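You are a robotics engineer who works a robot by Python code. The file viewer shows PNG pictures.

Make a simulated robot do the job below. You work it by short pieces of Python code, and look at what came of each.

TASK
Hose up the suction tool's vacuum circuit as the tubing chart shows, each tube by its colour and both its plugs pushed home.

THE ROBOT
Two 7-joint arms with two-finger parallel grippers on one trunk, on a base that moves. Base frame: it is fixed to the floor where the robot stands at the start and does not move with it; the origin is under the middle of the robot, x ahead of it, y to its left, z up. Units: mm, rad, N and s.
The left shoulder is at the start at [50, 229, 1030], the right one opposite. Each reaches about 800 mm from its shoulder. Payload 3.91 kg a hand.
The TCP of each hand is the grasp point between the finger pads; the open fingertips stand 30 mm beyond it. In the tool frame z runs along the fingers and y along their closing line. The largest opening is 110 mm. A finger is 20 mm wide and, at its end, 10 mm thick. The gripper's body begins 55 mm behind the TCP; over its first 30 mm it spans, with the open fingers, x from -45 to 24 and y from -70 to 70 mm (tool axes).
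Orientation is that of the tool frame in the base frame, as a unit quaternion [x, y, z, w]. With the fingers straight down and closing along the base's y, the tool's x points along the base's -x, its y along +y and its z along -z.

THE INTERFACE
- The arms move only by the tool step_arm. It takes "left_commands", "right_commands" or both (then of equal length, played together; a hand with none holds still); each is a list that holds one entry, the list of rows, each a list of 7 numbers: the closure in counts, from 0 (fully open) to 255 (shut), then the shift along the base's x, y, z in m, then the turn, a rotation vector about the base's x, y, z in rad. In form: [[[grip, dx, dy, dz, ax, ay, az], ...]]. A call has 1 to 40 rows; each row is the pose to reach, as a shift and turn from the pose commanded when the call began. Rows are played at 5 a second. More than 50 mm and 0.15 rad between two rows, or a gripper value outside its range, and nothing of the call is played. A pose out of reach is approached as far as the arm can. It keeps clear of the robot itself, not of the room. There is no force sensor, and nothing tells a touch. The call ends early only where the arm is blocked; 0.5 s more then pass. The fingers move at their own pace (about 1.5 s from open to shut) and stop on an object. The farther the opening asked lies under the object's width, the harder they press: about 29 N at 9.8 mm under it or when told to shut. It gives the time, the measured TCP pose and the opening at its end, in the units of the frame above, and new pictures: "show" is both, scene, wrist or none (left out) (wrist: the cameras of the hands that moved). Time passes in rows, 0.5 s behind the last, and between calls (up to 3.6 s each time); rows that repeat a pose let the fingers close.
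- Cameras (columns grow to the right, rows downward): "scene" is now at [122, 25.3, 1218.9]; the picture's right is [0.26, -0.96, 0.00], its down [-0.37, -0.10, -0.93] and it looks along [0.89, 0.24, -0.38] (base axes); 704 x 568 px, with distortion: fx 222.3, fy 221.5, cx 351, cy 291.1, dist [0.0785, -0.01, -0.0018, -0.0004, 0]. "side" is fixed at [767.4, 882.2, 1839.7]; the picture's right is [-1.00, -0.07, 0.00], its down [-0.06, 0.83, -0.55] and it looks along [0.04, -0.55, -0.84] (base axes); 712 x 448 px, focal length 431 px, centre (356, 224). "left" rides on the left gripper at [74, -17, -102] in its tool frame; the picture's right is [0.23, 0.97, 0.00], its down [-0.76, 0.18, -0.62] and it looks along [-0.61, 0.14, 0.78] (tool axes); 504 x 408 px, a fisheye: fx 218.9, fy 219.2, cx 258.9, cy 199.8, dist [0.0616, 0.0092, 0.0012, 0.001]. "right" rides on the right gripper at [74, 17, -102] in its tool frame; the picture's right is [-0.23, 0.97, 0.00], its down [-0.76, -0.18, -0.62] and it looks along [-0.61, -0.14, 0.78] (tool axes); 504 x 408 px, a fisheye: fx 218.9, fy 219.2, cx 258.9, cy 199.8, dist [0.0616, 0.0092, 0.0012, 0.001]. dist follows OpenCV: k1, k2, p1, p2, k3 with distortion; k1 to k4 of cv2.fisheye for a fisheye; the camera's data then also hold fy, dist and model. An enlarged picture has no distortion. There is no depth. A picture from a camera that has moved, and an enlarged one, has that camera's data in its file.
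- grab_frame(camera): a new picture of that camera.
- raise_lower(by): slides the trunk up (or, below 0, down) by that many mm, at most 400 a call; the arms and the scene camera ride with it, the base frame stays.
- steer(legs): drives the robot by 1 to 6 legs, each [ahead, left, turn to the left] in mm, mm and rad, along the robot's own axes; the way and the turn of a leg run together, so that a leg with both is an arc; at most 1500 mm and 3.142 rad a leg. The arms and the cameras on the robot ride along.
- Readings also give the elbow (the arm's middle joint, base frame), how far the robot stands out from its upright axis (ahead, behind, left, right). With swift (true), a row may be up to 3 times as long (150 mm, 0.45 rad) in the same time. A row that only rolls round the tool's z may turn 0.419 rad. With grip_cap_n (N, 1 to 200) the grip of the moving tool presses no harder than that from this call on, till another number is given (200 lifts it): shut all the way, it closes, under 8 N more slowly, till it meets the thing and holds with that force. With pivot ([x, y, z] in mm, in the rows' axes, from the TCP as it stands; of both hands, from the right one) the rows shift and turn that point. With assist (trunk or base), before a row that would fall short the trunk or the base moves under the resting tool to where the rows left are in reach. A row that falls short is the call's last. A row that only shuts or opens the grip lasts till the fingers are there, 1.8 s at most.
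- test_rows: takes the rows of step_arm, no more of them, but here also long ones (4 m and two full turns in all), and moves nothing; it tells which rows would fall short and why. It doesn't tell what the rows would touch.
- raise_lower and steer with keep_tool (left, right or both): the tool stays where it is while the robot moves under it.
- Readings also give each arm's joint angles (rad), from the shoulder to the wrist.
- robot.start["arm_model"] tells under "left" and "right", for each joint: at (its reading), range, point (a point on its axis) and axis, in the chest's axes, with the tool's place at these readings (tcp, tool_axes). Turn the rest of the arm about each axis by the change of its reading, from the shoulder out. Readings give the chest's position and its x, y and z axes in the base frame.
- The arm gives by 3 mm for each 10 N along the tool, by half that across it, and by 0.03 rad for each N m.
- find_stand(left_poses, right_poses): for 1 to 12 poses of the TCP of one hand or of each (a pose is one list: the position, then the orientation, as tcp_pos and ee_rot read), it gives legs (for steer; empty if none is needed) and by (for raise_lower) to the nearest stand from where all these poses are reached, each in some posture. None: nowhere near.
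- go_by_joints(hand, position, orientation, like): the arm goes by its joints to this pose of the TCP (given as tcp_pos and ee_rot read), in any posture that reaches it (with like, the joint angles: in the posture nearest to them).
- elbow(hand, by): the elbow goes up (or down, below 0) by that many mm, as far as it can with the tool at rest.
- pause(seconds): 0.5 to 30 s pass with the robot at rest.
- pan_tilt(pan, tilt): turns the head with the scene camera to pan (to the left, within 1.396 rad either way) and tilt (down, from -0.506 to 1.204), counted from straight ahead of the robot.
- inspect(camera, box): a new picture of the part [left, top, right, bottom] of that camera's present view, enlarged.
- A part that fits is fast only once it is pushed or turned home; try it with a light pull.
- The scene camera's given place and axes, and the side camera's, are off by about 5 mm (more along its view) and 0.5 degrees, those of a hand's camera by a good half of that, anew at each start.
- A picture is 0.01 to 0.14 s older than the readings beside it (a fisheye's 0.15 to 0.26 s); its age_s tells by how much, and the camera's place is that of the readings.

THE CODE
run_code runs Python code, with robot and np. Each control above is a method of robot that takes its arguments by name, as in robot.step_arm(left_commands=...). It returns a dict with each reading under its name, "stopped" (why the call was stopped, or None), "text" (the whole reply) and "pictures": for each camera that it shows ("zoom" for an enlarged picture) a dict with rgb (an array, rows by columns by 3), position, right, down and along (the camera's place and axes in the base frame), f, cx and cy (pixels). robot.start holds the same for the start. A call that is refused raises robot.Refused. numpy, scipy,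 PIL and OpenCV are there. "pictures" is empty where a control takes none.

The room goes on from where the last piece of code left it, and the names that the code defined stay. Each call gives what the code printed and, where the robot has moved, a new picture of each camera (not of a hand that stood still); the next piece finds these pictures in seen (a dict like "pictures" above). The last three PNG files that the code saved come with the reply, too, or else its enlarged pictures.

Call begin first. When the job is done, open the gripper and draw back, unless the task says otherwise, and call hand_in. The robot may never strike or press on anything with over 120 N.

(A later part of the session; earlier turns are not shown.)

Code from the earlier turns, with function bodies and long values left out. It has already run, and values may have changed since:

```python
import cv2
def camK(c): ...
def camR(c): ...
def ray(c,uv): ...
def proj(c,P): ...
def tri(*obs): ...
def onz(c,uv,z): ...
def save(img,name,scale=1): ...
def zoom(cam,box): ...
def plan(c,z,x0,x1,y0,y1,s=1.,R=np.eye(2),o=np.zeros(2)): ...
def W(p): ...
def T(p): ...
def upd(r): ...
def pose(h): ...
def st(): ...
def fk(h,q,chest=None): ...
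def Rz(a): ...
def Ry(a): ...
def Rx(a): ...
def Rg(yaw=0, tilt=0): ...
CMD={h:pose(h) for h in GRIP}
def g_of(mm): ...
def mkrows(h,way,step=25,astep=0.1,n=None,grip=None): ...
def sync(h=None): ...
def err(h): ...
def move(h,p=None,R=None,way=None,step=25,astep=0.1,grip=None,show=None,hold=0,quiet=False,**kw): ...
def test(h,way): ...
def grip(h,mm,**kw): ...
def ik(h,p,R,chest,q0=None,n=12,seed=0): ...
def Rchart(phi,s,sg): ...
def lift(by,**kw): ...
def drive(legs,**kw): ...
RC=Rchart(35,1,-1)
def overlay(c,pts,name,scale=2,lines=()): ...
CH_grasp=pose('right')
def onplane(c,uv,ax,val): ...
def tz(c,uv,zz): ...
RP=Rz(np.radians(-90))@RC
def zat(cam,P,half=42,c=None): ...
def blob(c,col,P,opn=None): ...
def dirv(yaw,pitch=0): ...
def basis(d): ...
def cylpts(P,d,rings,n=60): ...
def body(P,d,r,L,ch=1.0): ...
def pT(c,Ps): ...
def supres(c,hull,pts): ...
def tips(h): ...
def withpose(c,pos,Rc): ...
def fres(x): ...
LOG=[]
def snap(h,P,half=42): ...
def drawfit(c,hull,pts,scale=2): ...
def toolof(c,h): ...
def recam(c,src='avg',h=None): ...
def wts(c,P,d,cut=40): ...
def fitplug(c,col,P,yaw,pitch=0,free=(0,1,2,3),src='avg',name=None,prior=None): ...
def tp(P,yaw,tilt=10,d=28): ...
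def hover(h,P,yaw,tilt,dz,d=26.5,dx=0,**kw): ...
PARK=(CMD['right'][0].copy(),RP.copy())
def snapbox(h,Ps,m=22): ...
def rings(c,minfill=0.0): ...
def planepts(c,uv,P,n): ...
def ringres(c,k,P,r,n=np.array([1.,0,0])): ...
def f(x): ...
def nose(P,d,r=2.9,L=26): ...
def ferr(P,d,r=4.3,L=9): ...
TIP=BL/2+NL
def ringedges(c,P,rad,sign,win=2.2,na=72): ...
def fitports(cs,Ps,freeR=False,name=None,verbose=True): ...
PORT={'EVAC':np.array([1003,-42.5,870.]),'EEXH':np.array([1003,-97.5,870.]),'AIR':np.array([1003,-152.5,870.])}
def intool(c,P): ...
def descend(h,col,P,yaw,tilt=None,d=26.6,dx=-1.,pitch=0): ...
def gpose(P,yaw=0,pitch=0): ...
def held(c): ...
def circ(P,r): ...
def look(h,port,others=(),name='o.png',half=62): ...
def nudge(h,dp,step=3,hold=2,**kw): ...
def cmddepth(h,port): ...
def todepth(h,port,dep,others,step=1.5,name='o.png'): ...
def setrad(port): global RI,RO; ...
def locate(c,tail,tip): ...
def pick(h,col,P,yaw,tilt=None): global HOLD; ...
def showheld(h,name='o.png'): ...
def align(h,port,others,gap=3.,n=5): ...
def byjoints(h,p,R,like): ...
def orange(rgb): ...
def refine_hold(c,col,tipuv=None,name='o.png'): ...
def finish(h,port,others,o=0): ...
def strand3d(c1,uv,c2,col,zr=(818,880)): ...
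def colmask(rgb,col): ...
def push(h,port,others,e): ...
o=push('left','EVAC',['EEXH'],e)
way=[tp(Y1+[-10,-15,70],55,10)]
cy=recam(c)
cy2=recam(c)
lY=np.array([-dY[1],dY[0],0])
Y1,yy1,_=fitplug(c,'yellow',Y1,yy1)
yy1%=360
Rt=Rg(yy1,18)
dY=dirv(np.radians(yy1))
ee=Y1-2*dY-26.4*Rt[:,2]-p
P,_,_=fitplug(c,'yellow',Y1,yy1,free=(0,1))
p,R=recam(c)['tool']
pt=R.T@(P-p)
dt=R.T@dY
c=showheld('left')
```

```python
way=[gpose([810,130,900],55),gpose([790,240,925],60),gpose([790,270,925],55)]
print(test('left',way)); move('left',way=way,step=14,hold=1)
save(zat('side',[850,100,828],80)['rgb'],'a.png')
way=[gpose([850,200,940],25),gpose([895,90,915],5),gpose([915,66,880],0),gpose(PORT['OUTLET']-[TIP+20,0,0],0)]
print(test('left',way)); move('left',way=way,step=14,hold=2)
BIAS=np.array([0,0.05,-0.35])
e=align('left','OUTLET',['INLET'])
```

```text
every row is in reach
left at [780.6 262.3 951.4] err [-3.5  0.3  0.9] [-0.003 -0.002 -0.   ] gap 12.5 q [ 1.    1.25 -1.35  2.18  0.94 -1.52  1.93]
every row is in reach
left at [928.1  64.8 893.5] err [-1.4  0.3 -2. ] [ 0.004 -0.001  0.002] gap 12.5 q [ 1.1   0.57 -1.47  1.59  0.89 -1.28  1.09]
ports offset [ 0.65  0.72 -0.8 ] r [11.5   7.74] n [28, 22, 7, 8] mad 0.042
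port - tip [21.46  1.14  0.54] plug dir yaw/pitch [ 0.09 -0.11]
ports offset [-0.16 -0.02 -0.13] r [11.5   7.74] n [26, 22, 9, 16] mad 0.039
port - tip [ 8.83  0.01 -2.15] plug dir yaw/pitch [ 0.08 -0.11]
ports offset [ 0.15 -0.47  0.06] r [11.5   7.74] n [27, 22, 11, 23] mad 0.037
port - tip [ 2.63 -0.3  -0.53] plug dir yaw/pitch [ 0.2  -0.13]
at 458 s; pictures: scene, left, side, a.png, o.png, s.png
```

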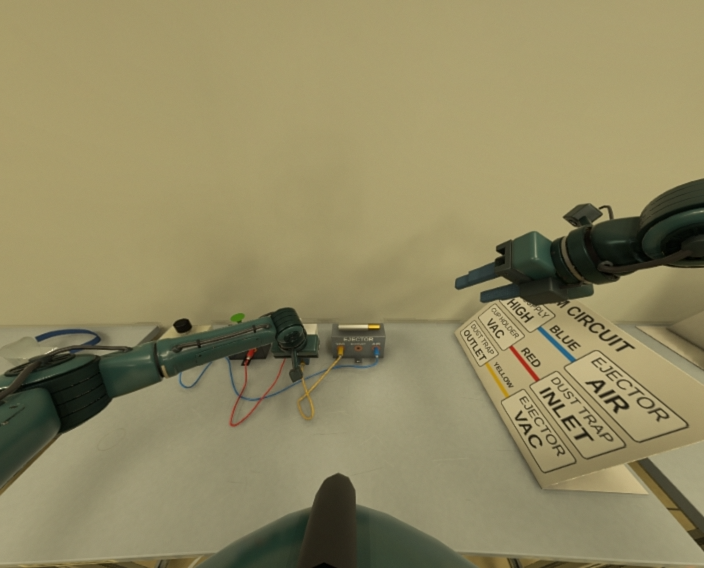

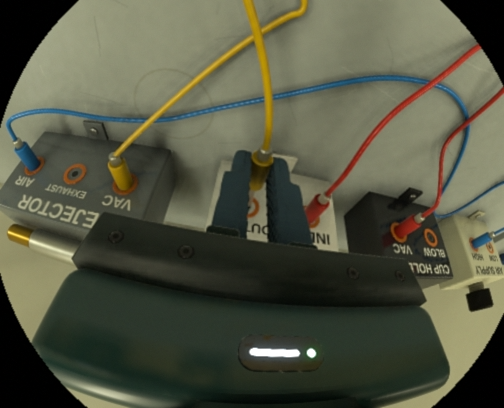

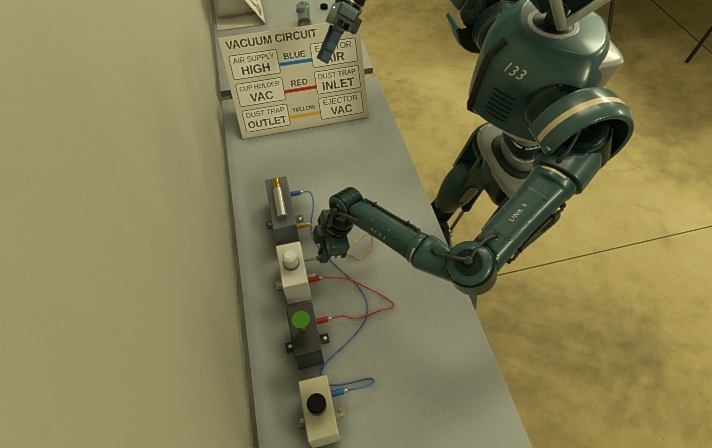

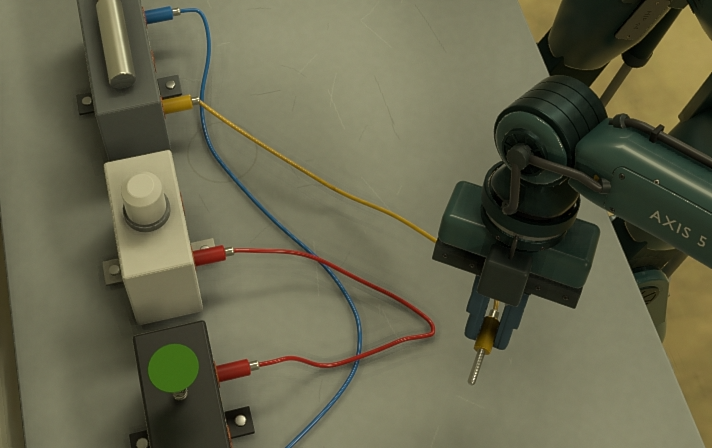

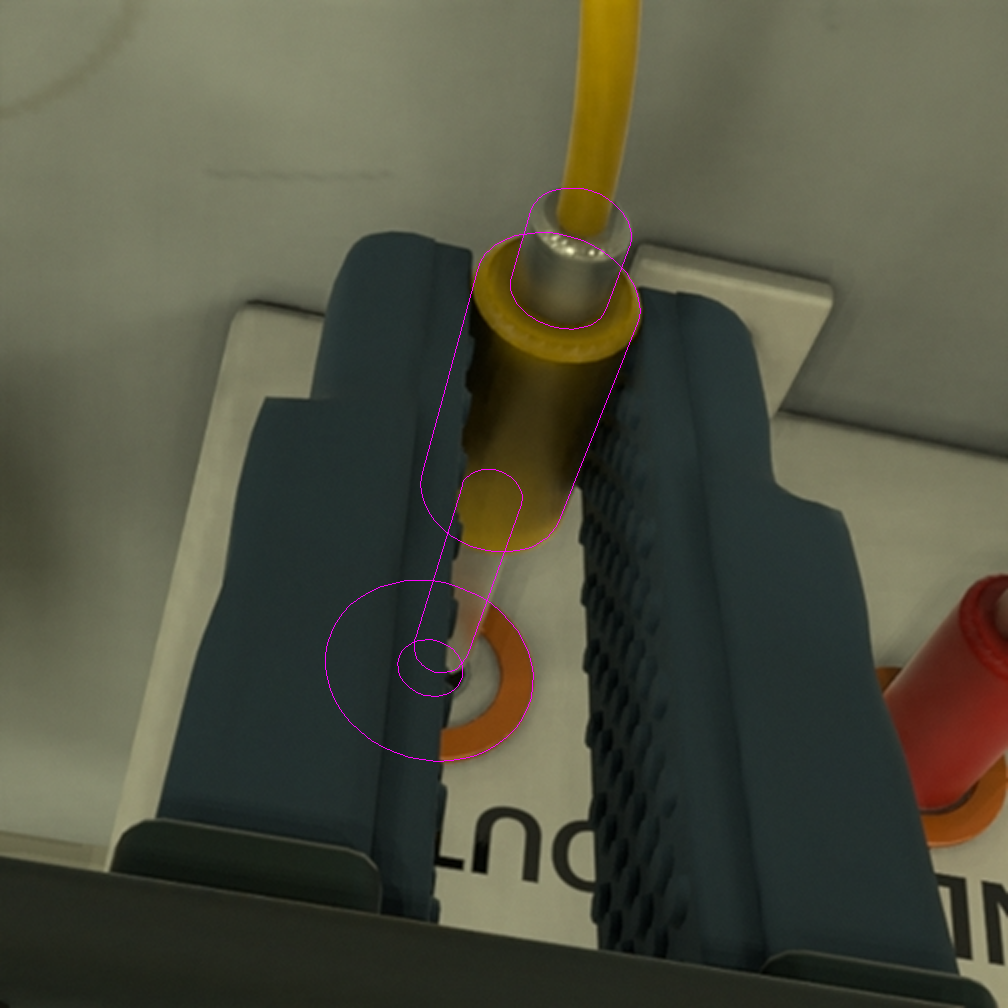

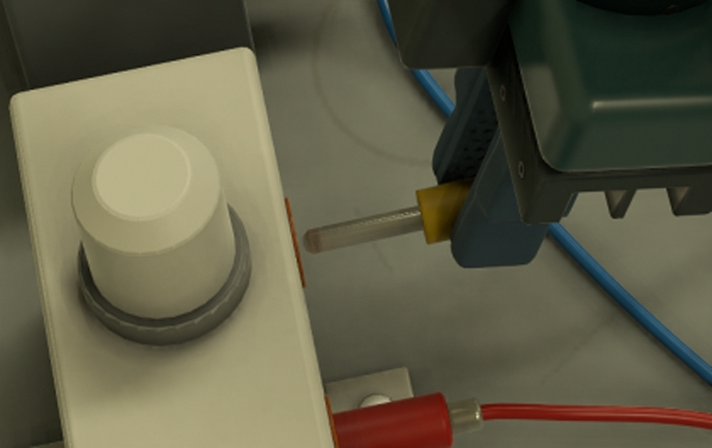

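```python
o=push('left','OUTLET',['INLET'],e)
```

```text
offset 1.92
ports offset [ 0.28  0.11 -0.73] r [11.5   7.74] n [28, 26, 14, 31] mad 0.052
port - tip [-3.69  0.12 -0.81] plug dir yaw/pitch [0.06 0.01]
   commanded depth 4.9 seen 3.7
ports offset [ 0.19  0.62 -0.37] r [11.5   7.74] n [28, 28, 19, 40] mad 0.042
port - tip [-10.38   0.26  -0.61] plug dir yaw/pitch [0.07 0.07]
   commanded depth 10.9 seen 10.4
ports offset [ 0.13 -0.16 -0.96] r [11.5   7.74] n [22, 27, 34, 57] mad 0.033
port - tip [-15.4    0.26  -0.9 ] plug dir yaw/pitch [-0.14 -0.17]
   commanded depth 17.9 seen 15.4
ports offset [ 0.38  0.16 -0.13] r [11.5   7.74] n [18, 23, 29, 57] mad 0.033
port - tip [-18.7    0.2   -0.81] plug dir yaw/pitch [-0.06 -0.51]
   commanded depth 23.9 seen 18.7
ports offset [ 0.14 -0.68 -0.37] r [11.5   7.74] n [17, 21, 29, 57] mad 0.051
port - tip [-22.13   0.22  -0.6 ] plug dir yaw/pitch [-0.08 -0.59]
   commanded depth 27.9 seen 22.1
ports offset [ 0.26  0.31 -0.85] r [11.5   7.74] n [13, 16, 23, 57] mad 0.055
port - tip [-26.73   0.21  -0.56] plug dir yaw/pitch [-0.2  -0.57]
   commanded depth 31.4 seen 26.7
ports offset [-0.14 -0.67 -1.45] r [11.5   7.74] n [14, 17, 57] mad 0.03
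port - tip [-28.72   0.06  -0.47] plug dir yaw/pitch [-0.09 -0.6 ]
   commanded depth 34.9 seen 28.7
ports offset [-0.64  0.35 -0.53] r [11.5   7.74] n [13, 15, 57] mad 0.033
port - tip [-30.13  -0.1   -0.19] plug dir yaw/pitch [ 0.1  -0.64]
   commanded depth 36.9 seen 30.1
clock: 468.0
left_tcp_pos: [911.8, 363.0, 895.9]
left_ee_rot: [-0.154, 0.977, 0.025, 0.146]
left_finger_gap: 12.5
left_joint angles: [1.145, 0.464, -1.449, 1.328, 0.977, -1.229, 0.927]
left_elbow: [599.0, 485.2, 1133.0]
right_tcp_pos: [900.3, -30.1, 1201.1]
right_ee_rot: [0.921, 0.074, 0.248, -0.292]
right_finger_gap: 49.7
right_joint angles: [2.033, 1.351, -1.747, 2.227, -1.539, 0.97, 1.094]
right_elbow: [696.5, -407.6, 1282.2]
left joints allow a turn about the tool's z of: [4.014, -2.967]
trunk travel left (down, up): [-468.0, 35.0]
robot x, y, heading: [412.5, 52.0, 0.318]
stands out: [596.0, 295.0, 417.0, 591.0]
chest position: [411.0, 54.7, 1248.1]
chest axes: [[0.951, 0.3091, 0.0016], [-0.3091, 0.951, 0.0], [-0.0016, -0.0005, 1.0]]
head pan, tilt: [0.002, 0.599]
Traceback (most recent call last):
  File "code81", line 8, in push
    e=todepth(h,port,dep+o,others)
  File "code45", line 3, in todepth
    nudge(h,[dep-cmddepth(h,port),0,0],step=step,quiet=True)
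    ~~~~~^^^^^^^^^^^^^^^^^^^^^^^^^^^^^^^^^^^^^^^^^^^^^^^^^^^
  File "code39", line 3, in nudge
    def nudge(h,dp,step=3,hold=2,**kw): return move(h,CMD[h][0]+np.array(dp,float),step=step,hold=hold,**kw)
                                               ~~~~^^^^^^^^^^^^^^^^^^^^^^^^^^^^^^^^^^^^^^^^^^^^^^^^^^^^^^^^^
  File "code5", line 45, in move
    print(r['text']); sync(h); raise RuntimeError('short')
                               ^^^^^^^^^^^^^^^^^^^^^^^^^^^
RuntimeError: short
at 468 s; pictures: scene, left, side, o.png
```

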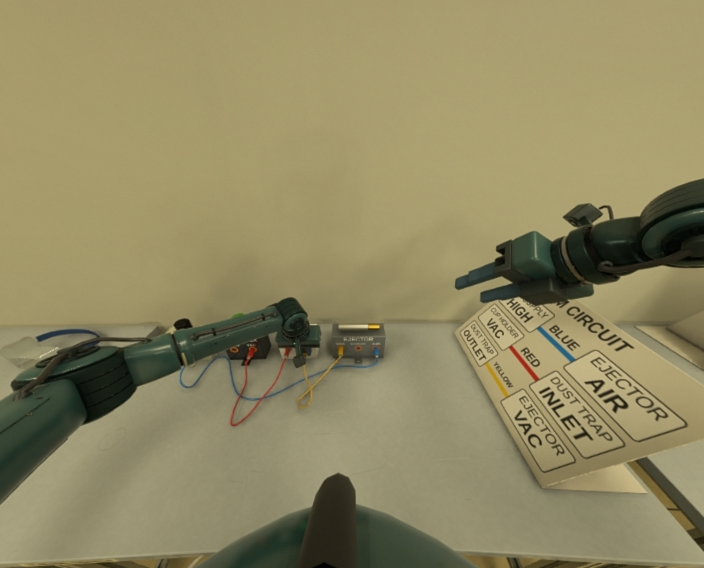

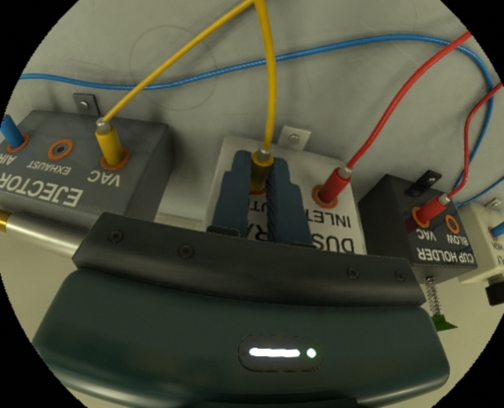

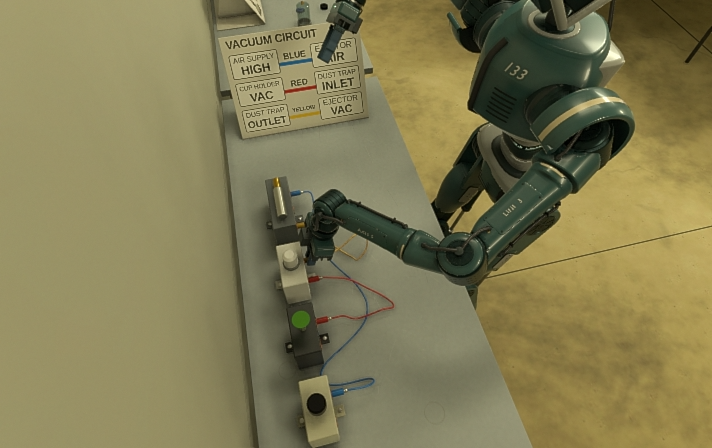

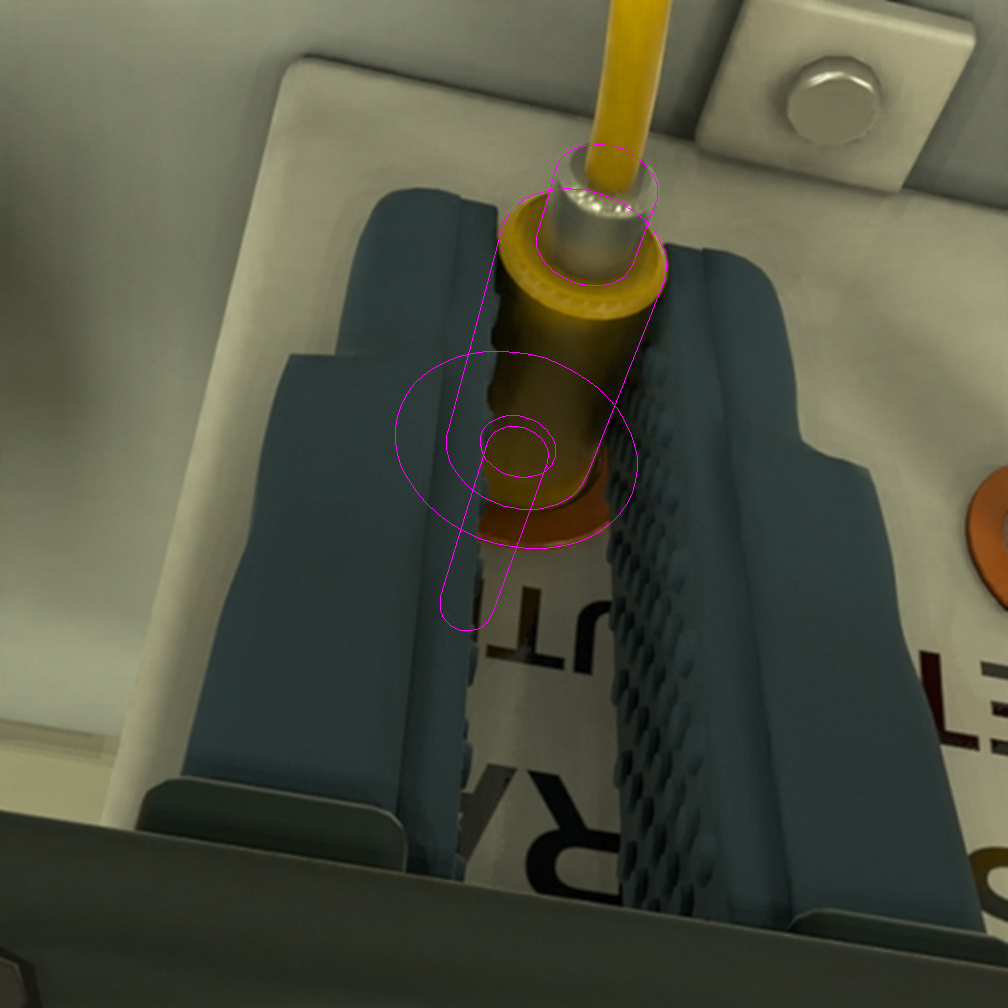

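```python
CMD['left']=(LOG[-1]['cmd'][0]+[1.5,0,0],LOG[-1]['cmd'][1]); print(cmddepth('left','OUTLET'))
e,c=look('left','OUTLET',['INLET'])
finish('left','OUTLET',['INLET'],1.5)
```

```text
38.419559188454286
ports offset [-0.48  0.2  -0.07] r [11.5   7.74] n [13, 15, 57] mad 0.031
port - tip [-30.21  -0.14  -0.01] plug dir yaw/pitch [ 0.08 -0.85]
ports offset [ 1.    0.67 -0.09] r [11.5   7.74] n [12, 19, 57] mad 0.04
port - tip [-29.63   0.2   -0.72] plug dir yaw/pitch [-0.   -0.29]
   commanded depth 32.0 seen 29.6
ports offset [-0.74 -0.05 -0.92] r [11.5   7.74] n [13, 24, 57] mad 0.051
port - tip [-29.58   0.19  -0.73] plug dir yaw/pitch [ 0.07 -0.29]
   commanded depth 29.3 seen 29.6
ports offset [-0.69 -0.05  0.01] r [11.5   7.74] n [12, 19, 57] mad 0.044
port - tip [-29.96   0.03  -0.25] plug dir yaw/pitch [ 0.03 -0.72]
   commanded depth 36.5 seen 30.0
ports offset [-0.53  0.55 -0.71] r [11.5   7.74] n [13, 15, 57] mad 0.034
port - tip [-29.85   0.05  -0.46] plug dir yaw/pitch [ 0.06 -0.44]
   commanded depth 32.0 seen 29.8
left at [950.2  66.2 951.1] err [-1.3  0.6  0.9] [0.002 0.001 0.001] gap 29.7 q [ 1.21  0.57 -1.43  1.58  1.   -1.35  1.03]
at 478 s; pictures: scene, left, side, o.png, s.png
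```

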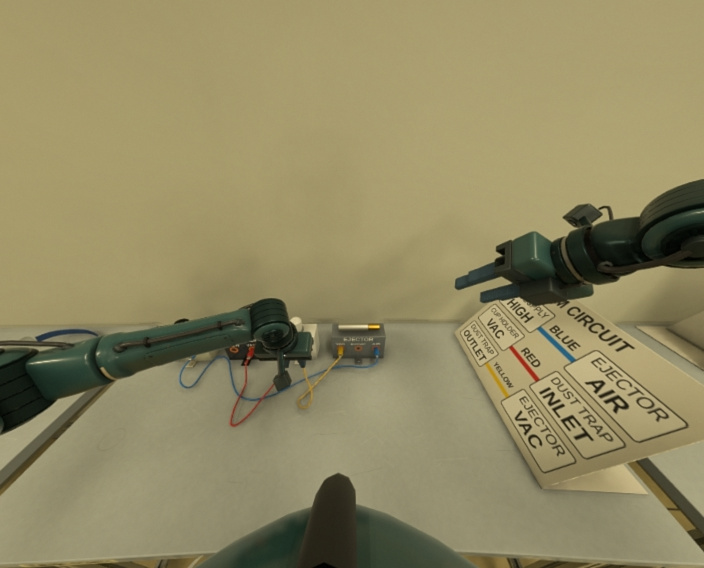

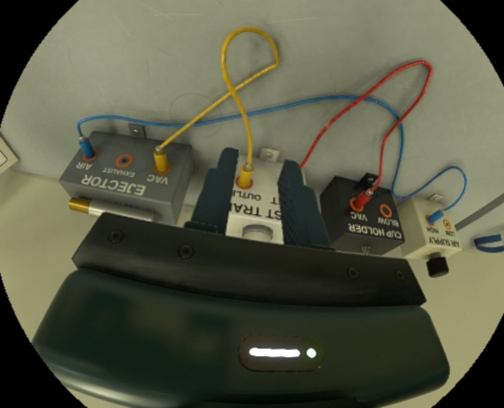

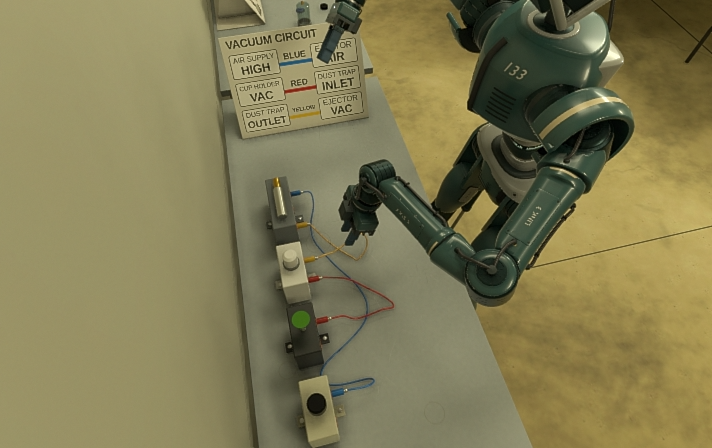

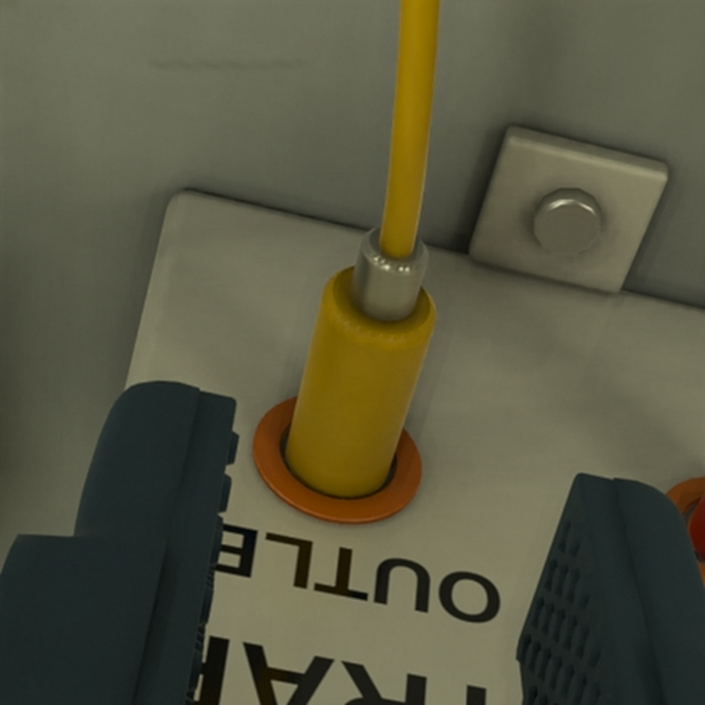

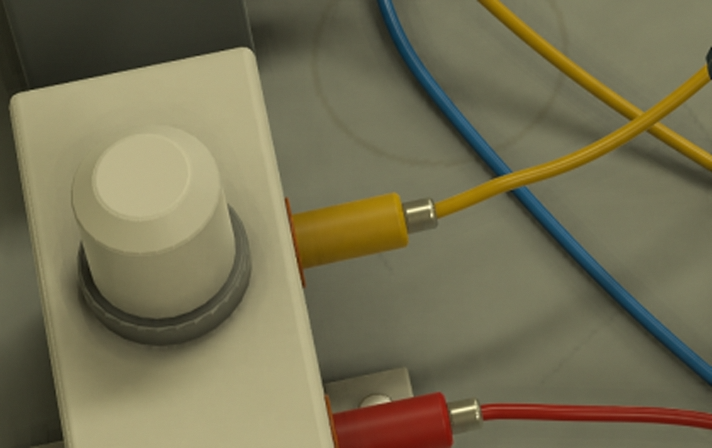

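```python
move('left',[760,120,1010],Rg(0,20),step=20,grip=g_of(100),hold=2)
cA=snapbox('left',[[970,-160,860],[800,80,825],[970,70,870]],20); cA=recam(cA)
COL={'AIR':'blue','EVAC':'yellow','OUTLET':'yellow','INLET':'red','CVAC':'red','HIGH':'blue'}
def sidecheck(name='s.png'):
    ims=[]
    for k in COL:
        z=zat('side',PORT[k]-[15,0,0],22); 
        # rectify onto the level of the port
        U,V=np.meshgrid(np.arange(1015,950,-0.15),np.arange(PORT[k][1]-22,PORT[k][1]+22,0.15))
        uv=pT(z,np.c_[U.ravel(),V.ravel(),np.full(U.size,877.)]).reshape(*U.shape,2).astype(np.float32)
        im=cv2.remap(z['rgb'],uv[...,0],uv[...,1],cv2.INTER_CUBIC)
        m=colmask(im,COL[k]); cnt=m.sum(0)*0.15; j=np.nonzero(cnt[130:]>9)[0]
        print(k,'sleeve rear u',round(1015-0.15*(130+j[-1]),1) if len(j) else None)
        cv2.putText(im,k,(5,20),0,0.6,(255,255,255),2); ims.append(im[:293,:433])
    save(np.vstack([np.hstack(ims[:3]),np.hstack(ims[3:])]),name)
sidecheck()
save(cA['rgb'],'a.png',2)
```

```text
left at [ 759.3  119.7 1009.3] err [-0.7 -0.3 -0.7] [-0.001  0.003 -0.   ] gap 99.8 q [ 1.17  1.04 -1.41  2.45  0.96 -1.54  1.38]
AIR sleeve rear u 976.4
EVAC sleeve rear u 976.6
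OUTLET sleeve rear u 976.9
INLET sleeve rear u 976.8
CVAC sleeve rear u 977.2
HIGH sleeve rear u 977.4
at 480 s; pictures: scene, left, side, s.png, a.png
```

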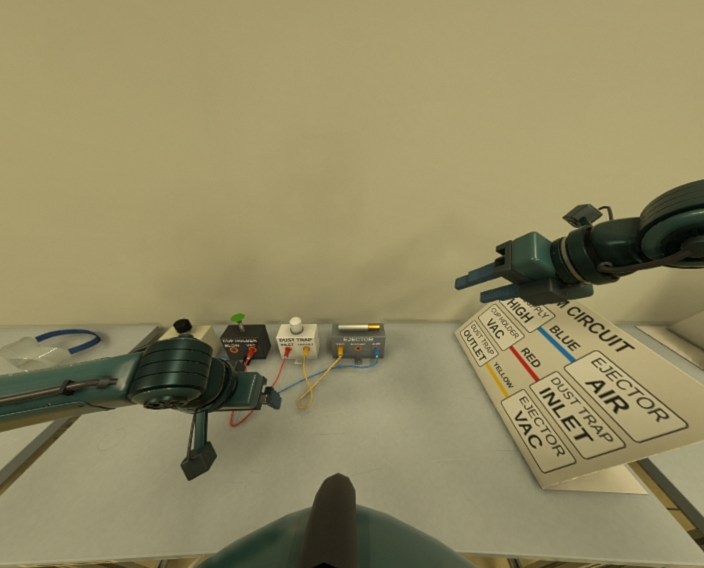

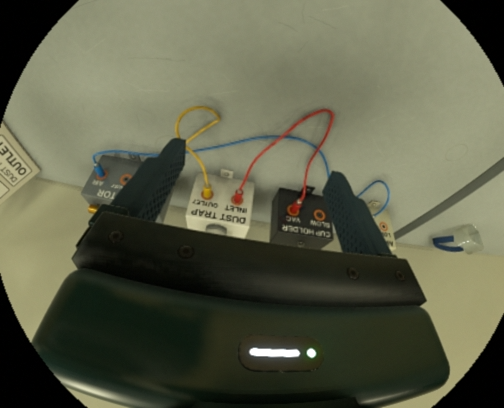

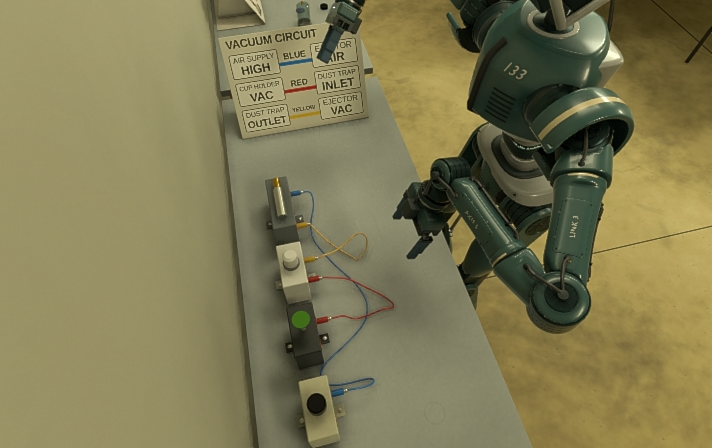

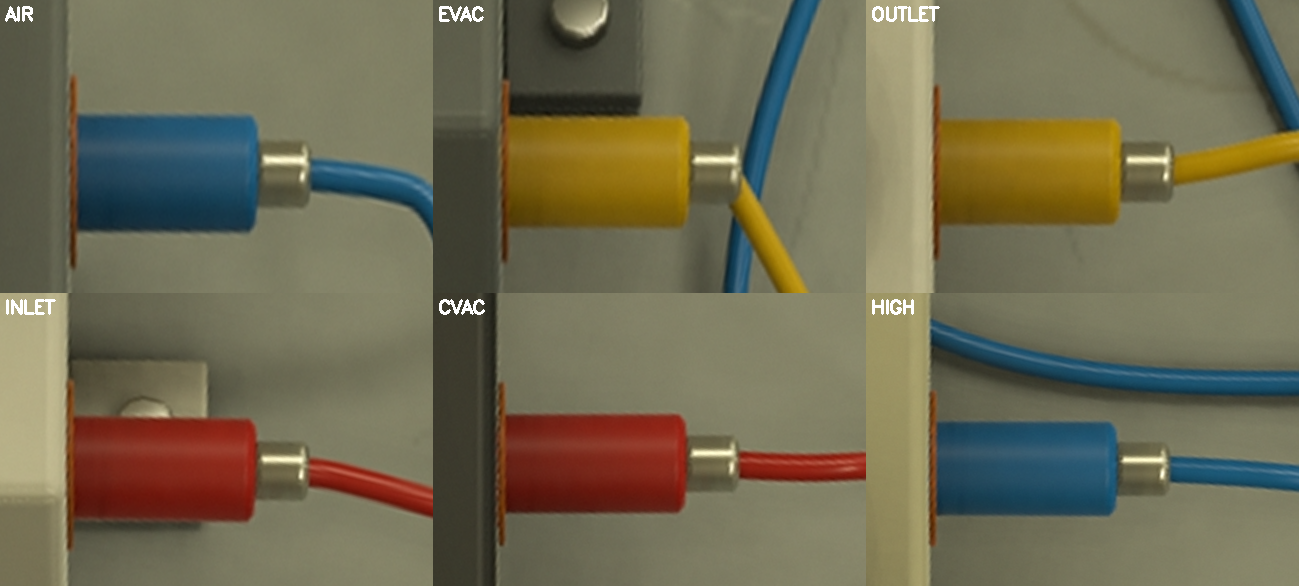

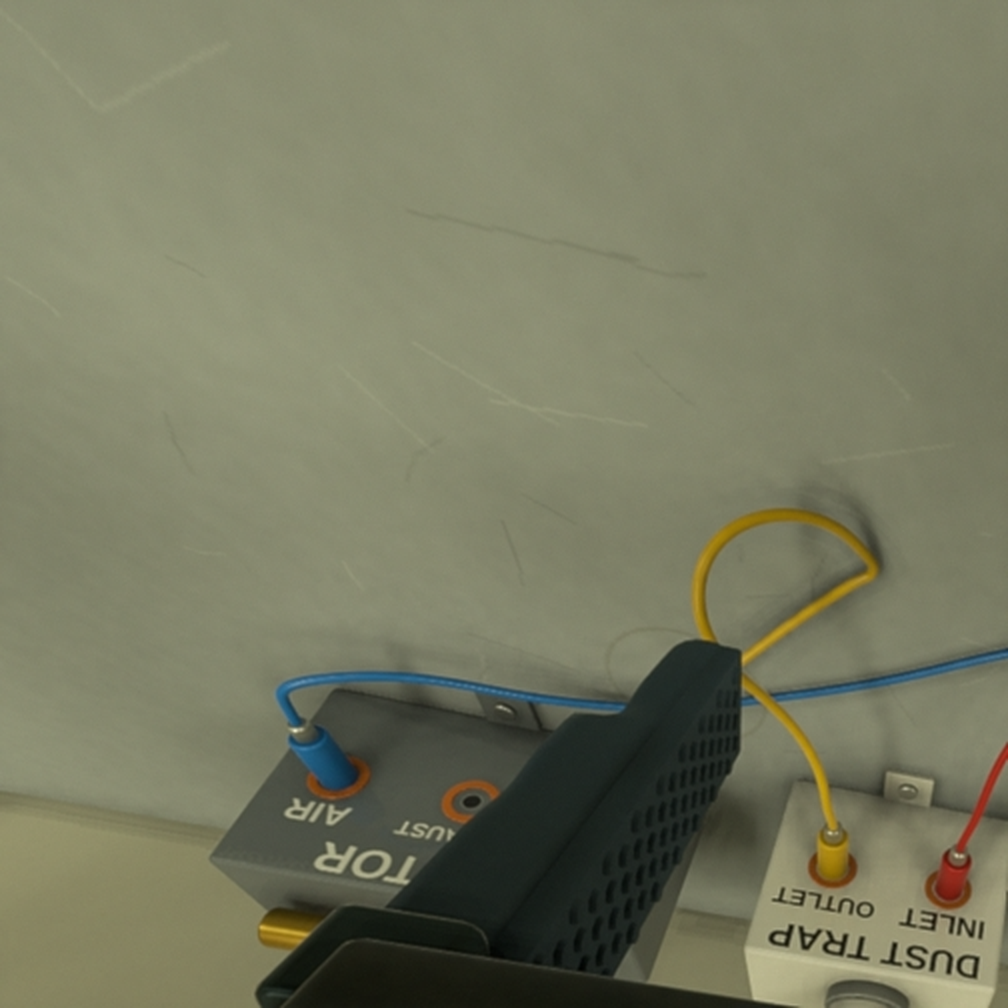

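```python
move('left',[850,-40,990],Rg(0,10),step=20,hold=3)
B1=recam(snapbox('left',[[970,-165,860],[810,80,825],[970,70,870]],15))
move('left',[890,-40,960],Rg(0,-10),step=20,hold=3)
B2=recam(snapbox('left',[[970,-165,860],[810,80,825],[970,70,870]],15))
B3=zat('side',[900,-40,840],55)
def trace(c1,c2,col,cols):
    m=cv2.distanceTransform(colmask(c1['rgb'],col),cv2.DIST_L2,5); out=[]
    for x in cols:
        v=cv2.GaussianBlur(m[:,x:x+1],(1,5),0).ravel()
        for y in range(2,len(v)-2):
            if v[y]>1.2 and v[y]>=v[y-1] and v[y]>v[y+1]:
                P,s=strand3d(c1,(x,y),c2,col,(818,900))
                if s>1: out.append(P)
    return np.array(out)
print(trace(B1,B2,'blue',range(60,480,22)))
print(trace(B1,B2,'yellow',range(250,490,14)))
save(np.hstack([B1['rgb'],B2['rgb']]),'a.png'); save(B3['rgb'],'s.png')
```

```text
left at [848.3 -38.2 990.7] err [-1.7  1.8  0.7] [0.001 0.    0.003] gap 99.8 q [ 1.23  0.37 -1.41  1.8   1.1  -1.64  1.37]
left at [887.2 -40.1 959.3] err [-2.8 -0.1 -0.7] [ 0.001  0.002 -0.002] gap 99.8 q [ 1.23  0.23 -1.37  1.29  1.37 -1.68  1.03]
[[ 944.4 -103.   857. ]
 [ 951.9  -86.1  850. ]
 [ 960.2  -67.8  840.8]
 [ 960.5  -48.1  839.8]
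 [ 961.1  -28.   835.5]
 [ 950.2   10.9  828.8]
 [ 940.8   28.8  830. ]
 [ 933.5   47.3  827. ]
 [ 902.    92.5  833.5]
 [ 894.9  110.1  828.2]
 [ 885.8  123.7  830.2]
 [ 879.   139.3  829.8]
 [ 873.2  155.3  829.2]]
[[ 941.5  -18.5  864. ]
 [ 935.5   -8.3  855. ]
 [ 925.2    0.7  852.8]
 [ 916.     9.8  848.2]
 [ 908.2   19.3  841.8]
 [ 898.8   27.8  839.5]
 [ 964.7   48.4  899.8]
 [ 890.2   36.1  837.8]
 [1017.9   95.9  818. ]
 [ 859.8   26.   880.8]
 [ 874.6   32.8  882.5]
 [ 846.9   36.5  842.8]
 [ 880.1   58.   821.2]
 [ 831.    34.6  858.2]
 [ 852.8   45.2  864.5]
 [ 846.3   60.7  829.2]]
at 484 s; pictures: scene, left, side, a.png, s.png
```

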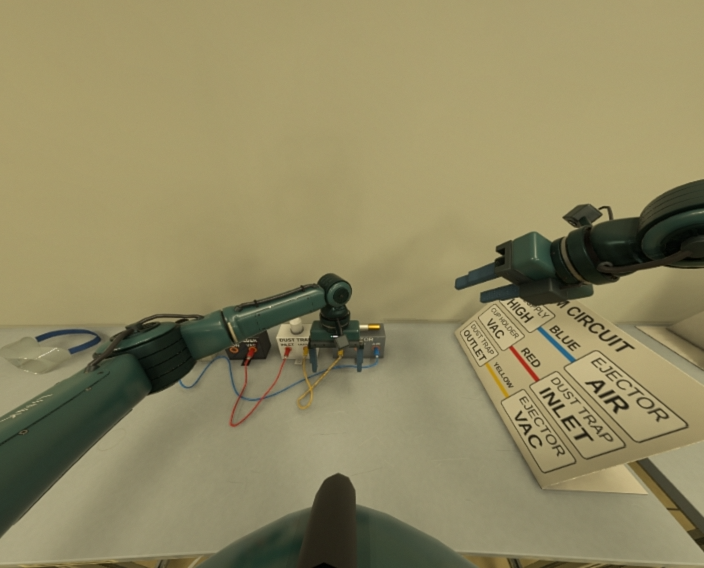

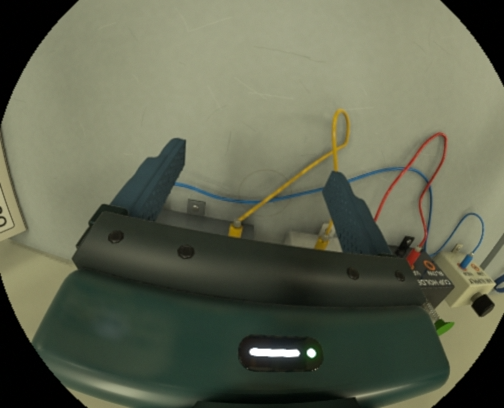

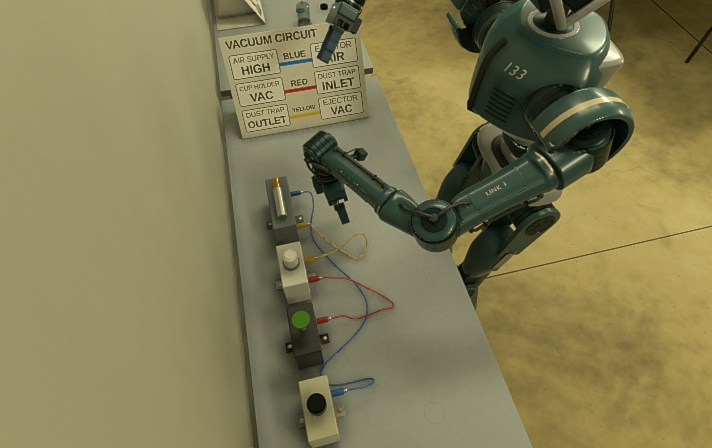

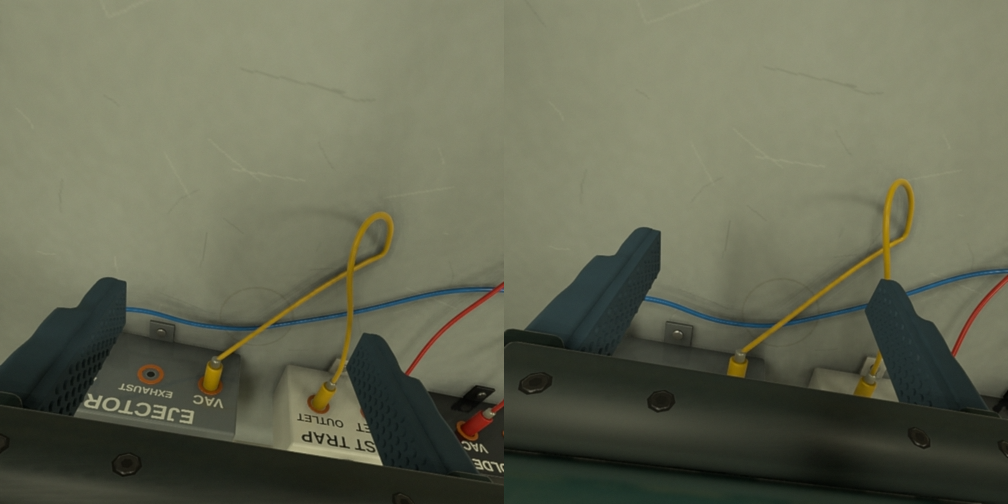

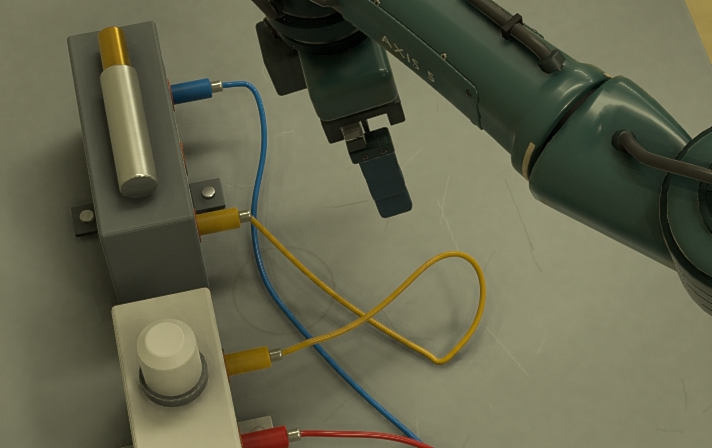

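```python
move('left',way=[([860,20,1030],Rg(0,10)),([760,300,1120],Rg(0,30))],step=25)
drive([[8,-300,0]]); st()
pre=PARK[0]-70*RP[:,2]
print(test('right',[(pre+[0,0,30],RP),(pre,RP),(PARK[0],RP),(PARK[0]+[0,0,50],RP)]))
move('right',way=[(pre+[0,0,30],RP),(pre,RP)],step=15,hold=2)
zr=zoom('right',[170,40,380,250])
top=[PARK[0]+RP@(CH_grasp[1].T@(np.array([941,v,1089.])-CH_grasp[0])) for v in range(-200,50,20)]
overlay(zr,top,'o.png')
```

```text
left at [ 759.6  298.5 1120.6] err [-0.4 -1.5  0.6] [ 0.001 -0.003  0.002] gap 99.8 q [ 1.31  1.79 -1.18  2.42  1.38 -1.2   0.69]
left [ 766.9    0.9 1121.3] z [ 0.503  0.005 -0.864] y [-0.007  1.     0.001] gap 99.8 q [ 1.31  1.79 -1.18  2.42  1.38 -1.2   0.7 ] elb [ 418.  162. 1268.]
right [ 861.3 -600.9 1198.8] z [ 0.566  0.422 -0.708] y [ 0.019 -0.865 -0.501] gap 49.7 q [ 2.03  1.35 -1.75  2.22 -1.54  0.97  1.09] elb [ 553. -902. 1285.]
chest [ 419.6 -373.5 1248.7] hd 0.3191 out [465.0, 295.0, 600.0, 592.0] t 490.9
every row is in reach
right at [ 870.1 -617.9 1126. ] err [0.3 2.7 0.3] [ 0.001 -0.002  0.002] gap 49.7 q [ 1.86  1.4  -1.83  2.22 -1.72  0.8   1.07]
at 493 s; pictures: scene, right, left, side, o.png
```

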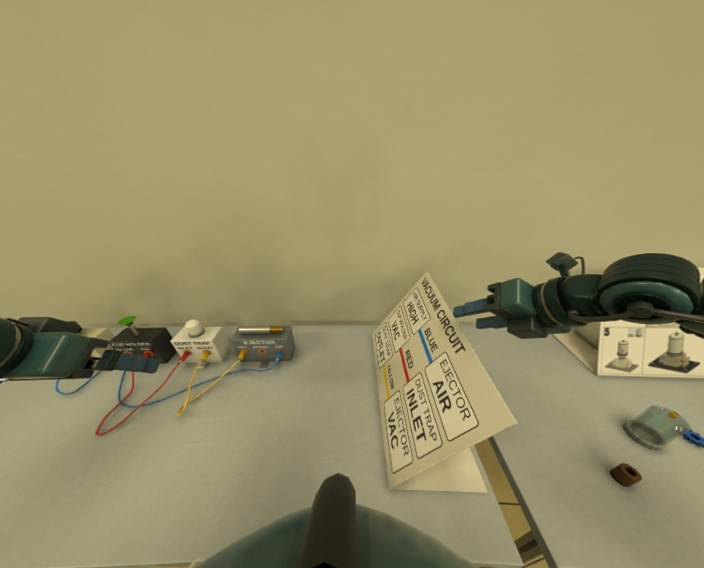

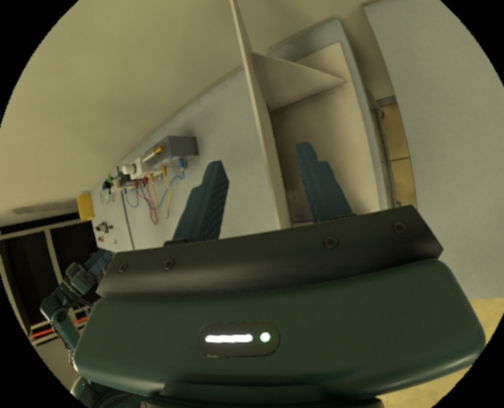

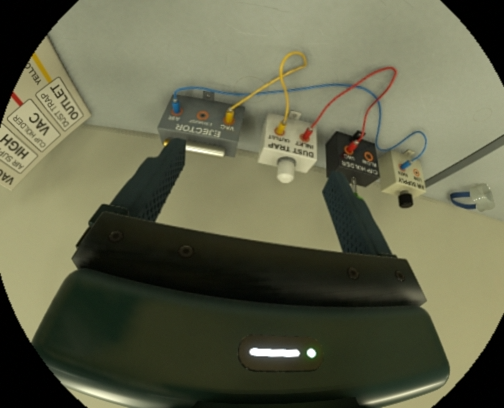

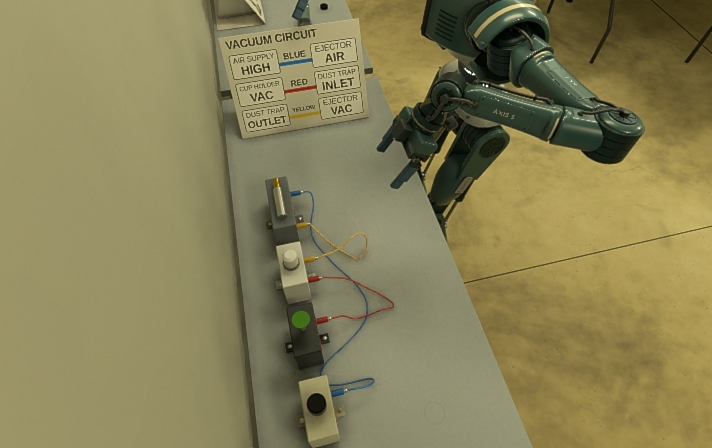

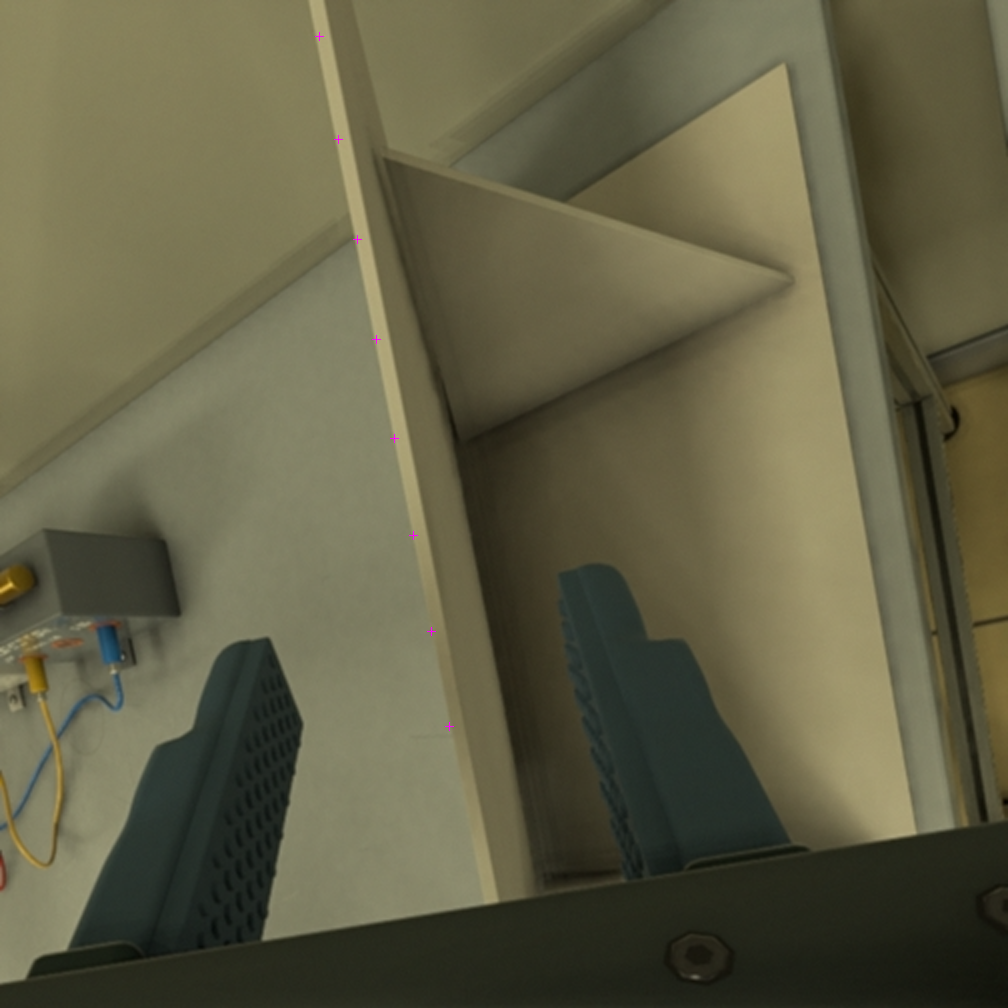

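```python
move('right',PARK[0]+[0,-1,1],RP,step=12,hold=2)
move('right',grip=g_of(14),hold=2); move('right',grip=255,hold=3)
G2=pose('right'); Z2=CMD['right'][0][2]
move('right',CMD['right'][0]+[0,0,55],step=6)
way=[([900,-590,1135],Rz(np.radians(-45))@RC),([885,-570,1135],RC),([880,-490,1130],RC)]
print(test('right',way)); move('right',way=way,step=15,astep=0.06)
```

```text
right at [ 908.9 -592.9 1077.7] err [-1.1  0.1  0.7] [ 0.001 -0.002  0.002] gap 49.7 q [ 1.76  1.22 -1.92  2.1  -1.89  0.65  1.21]
right at [ 908.9 -592.9 1077.7] err [-1.1  0.1  0.7] [ 0.001 -0.002  0.002] gap 13.8 q [ 1.76  1.22 -1.92  2.1  -1.89  0.65  1.21]
right at [ 908.8 -592.8 1078. ] err [-1.2  0.2  1. ] [ 0.001 -0.003  0.004] gap 2.6 q [ 1.76  1.22 -1.92  2.1  -1.89  0.65  1.2 ]
right at [ 908.8 -591.8 1134.4] err [-1.2  1.2  2.4] [ 0.001 -0.     0.004] gap 2.6 q [ 1.86  1.23 -1.83  2.1  -1.72  0.78  1.14]
every row is in reach
right at [ 880.9 -487.5 1131.1] err [0.9 2.5 1.1] [-0.     0.     0.001] gap 2.6 q [ 1.65  0.7  -1.63  1.43 -0.73  1.49 -0.7 ]
at 507 s; pictures: scene, right, side
```

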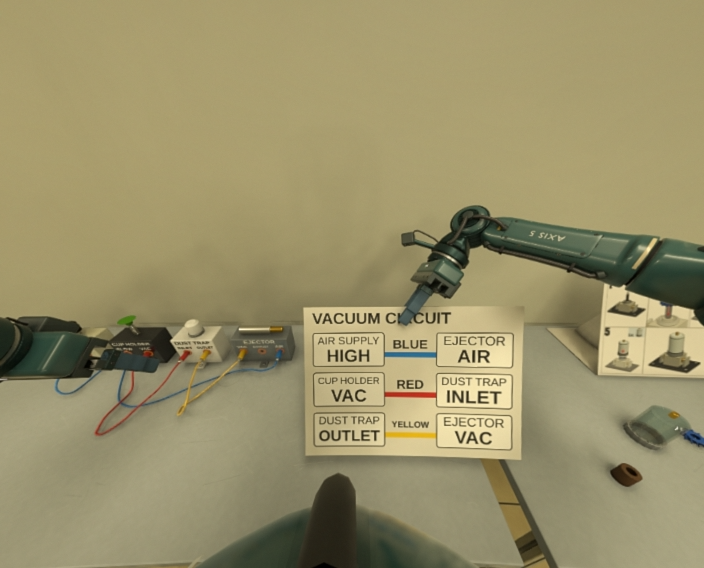

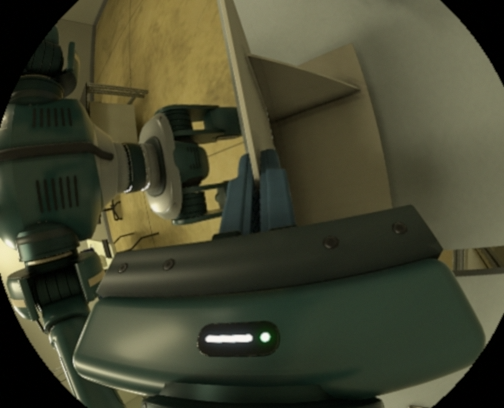

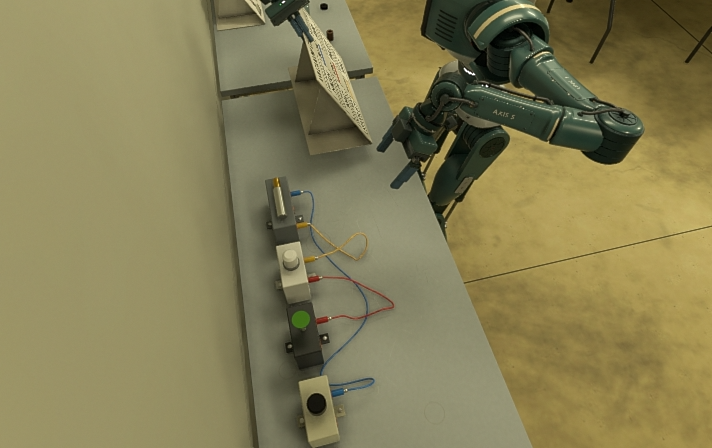

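```python
move('right',[870,-490,1130],RC,step=10,quiet=True)
drive([[-4,190,-0.005]]); st()
move('right',[872,-296,1100],RC,step=8,quiet=True)
move('right',[872,-296,1081],RC,step=4,hold=2)
way=[([800,260,1000],Rg(-40,25)),([850,200,950],Rg(-75,30))]
print(test('left',way)); move('left',way=way,step=20,hold=2)
save(zat('side',[860,-40,840],70)['rgb'],'s.png')
```

```text
left [ 766.2  193.  1120.8] z [ 0.504 -0.005 -0.864] y [ 0.007  1.    -0.001] gap 99.8 q [ 1.31  1.8  -1.17  2.42  1.39 -1.2   0.69] elb [ 419.  357. 1266.]
right [ 863.3 -301.  1129.7] z [-0.406  0.576 -0.709] y [ 0.865 -0.007 -0.501] gap 2.6 q [ 1.67  0.73 -1.66  1.49 -0.72  1.46 -0.69] elb [ 706. -598. 1266.]
chest [ 414.8 -179.2 1246.2] hd 0.3089 out [583.0, 295.0, 600.0, 487.0] t 510.0
right at [ 870.7 -294.2 1082.2] err [-1.3  1.8  1.2] [-0.     0.     0.001] gap 2.6 q [ 1.58  0.7  -1.68  1.44 -0.77  1.41 -0.76]
every row is in reach
left at [849.1 199.3 950.8] err [-0.9 -0.7  0.8] [-0.    -0.002 -0.   ] gap 99.8 q [ 1.08  1.35 -1.41  1.61  1.97 -1.04 -1.25]
at 517 s; pictures: scene, right, left, side, s.png
```

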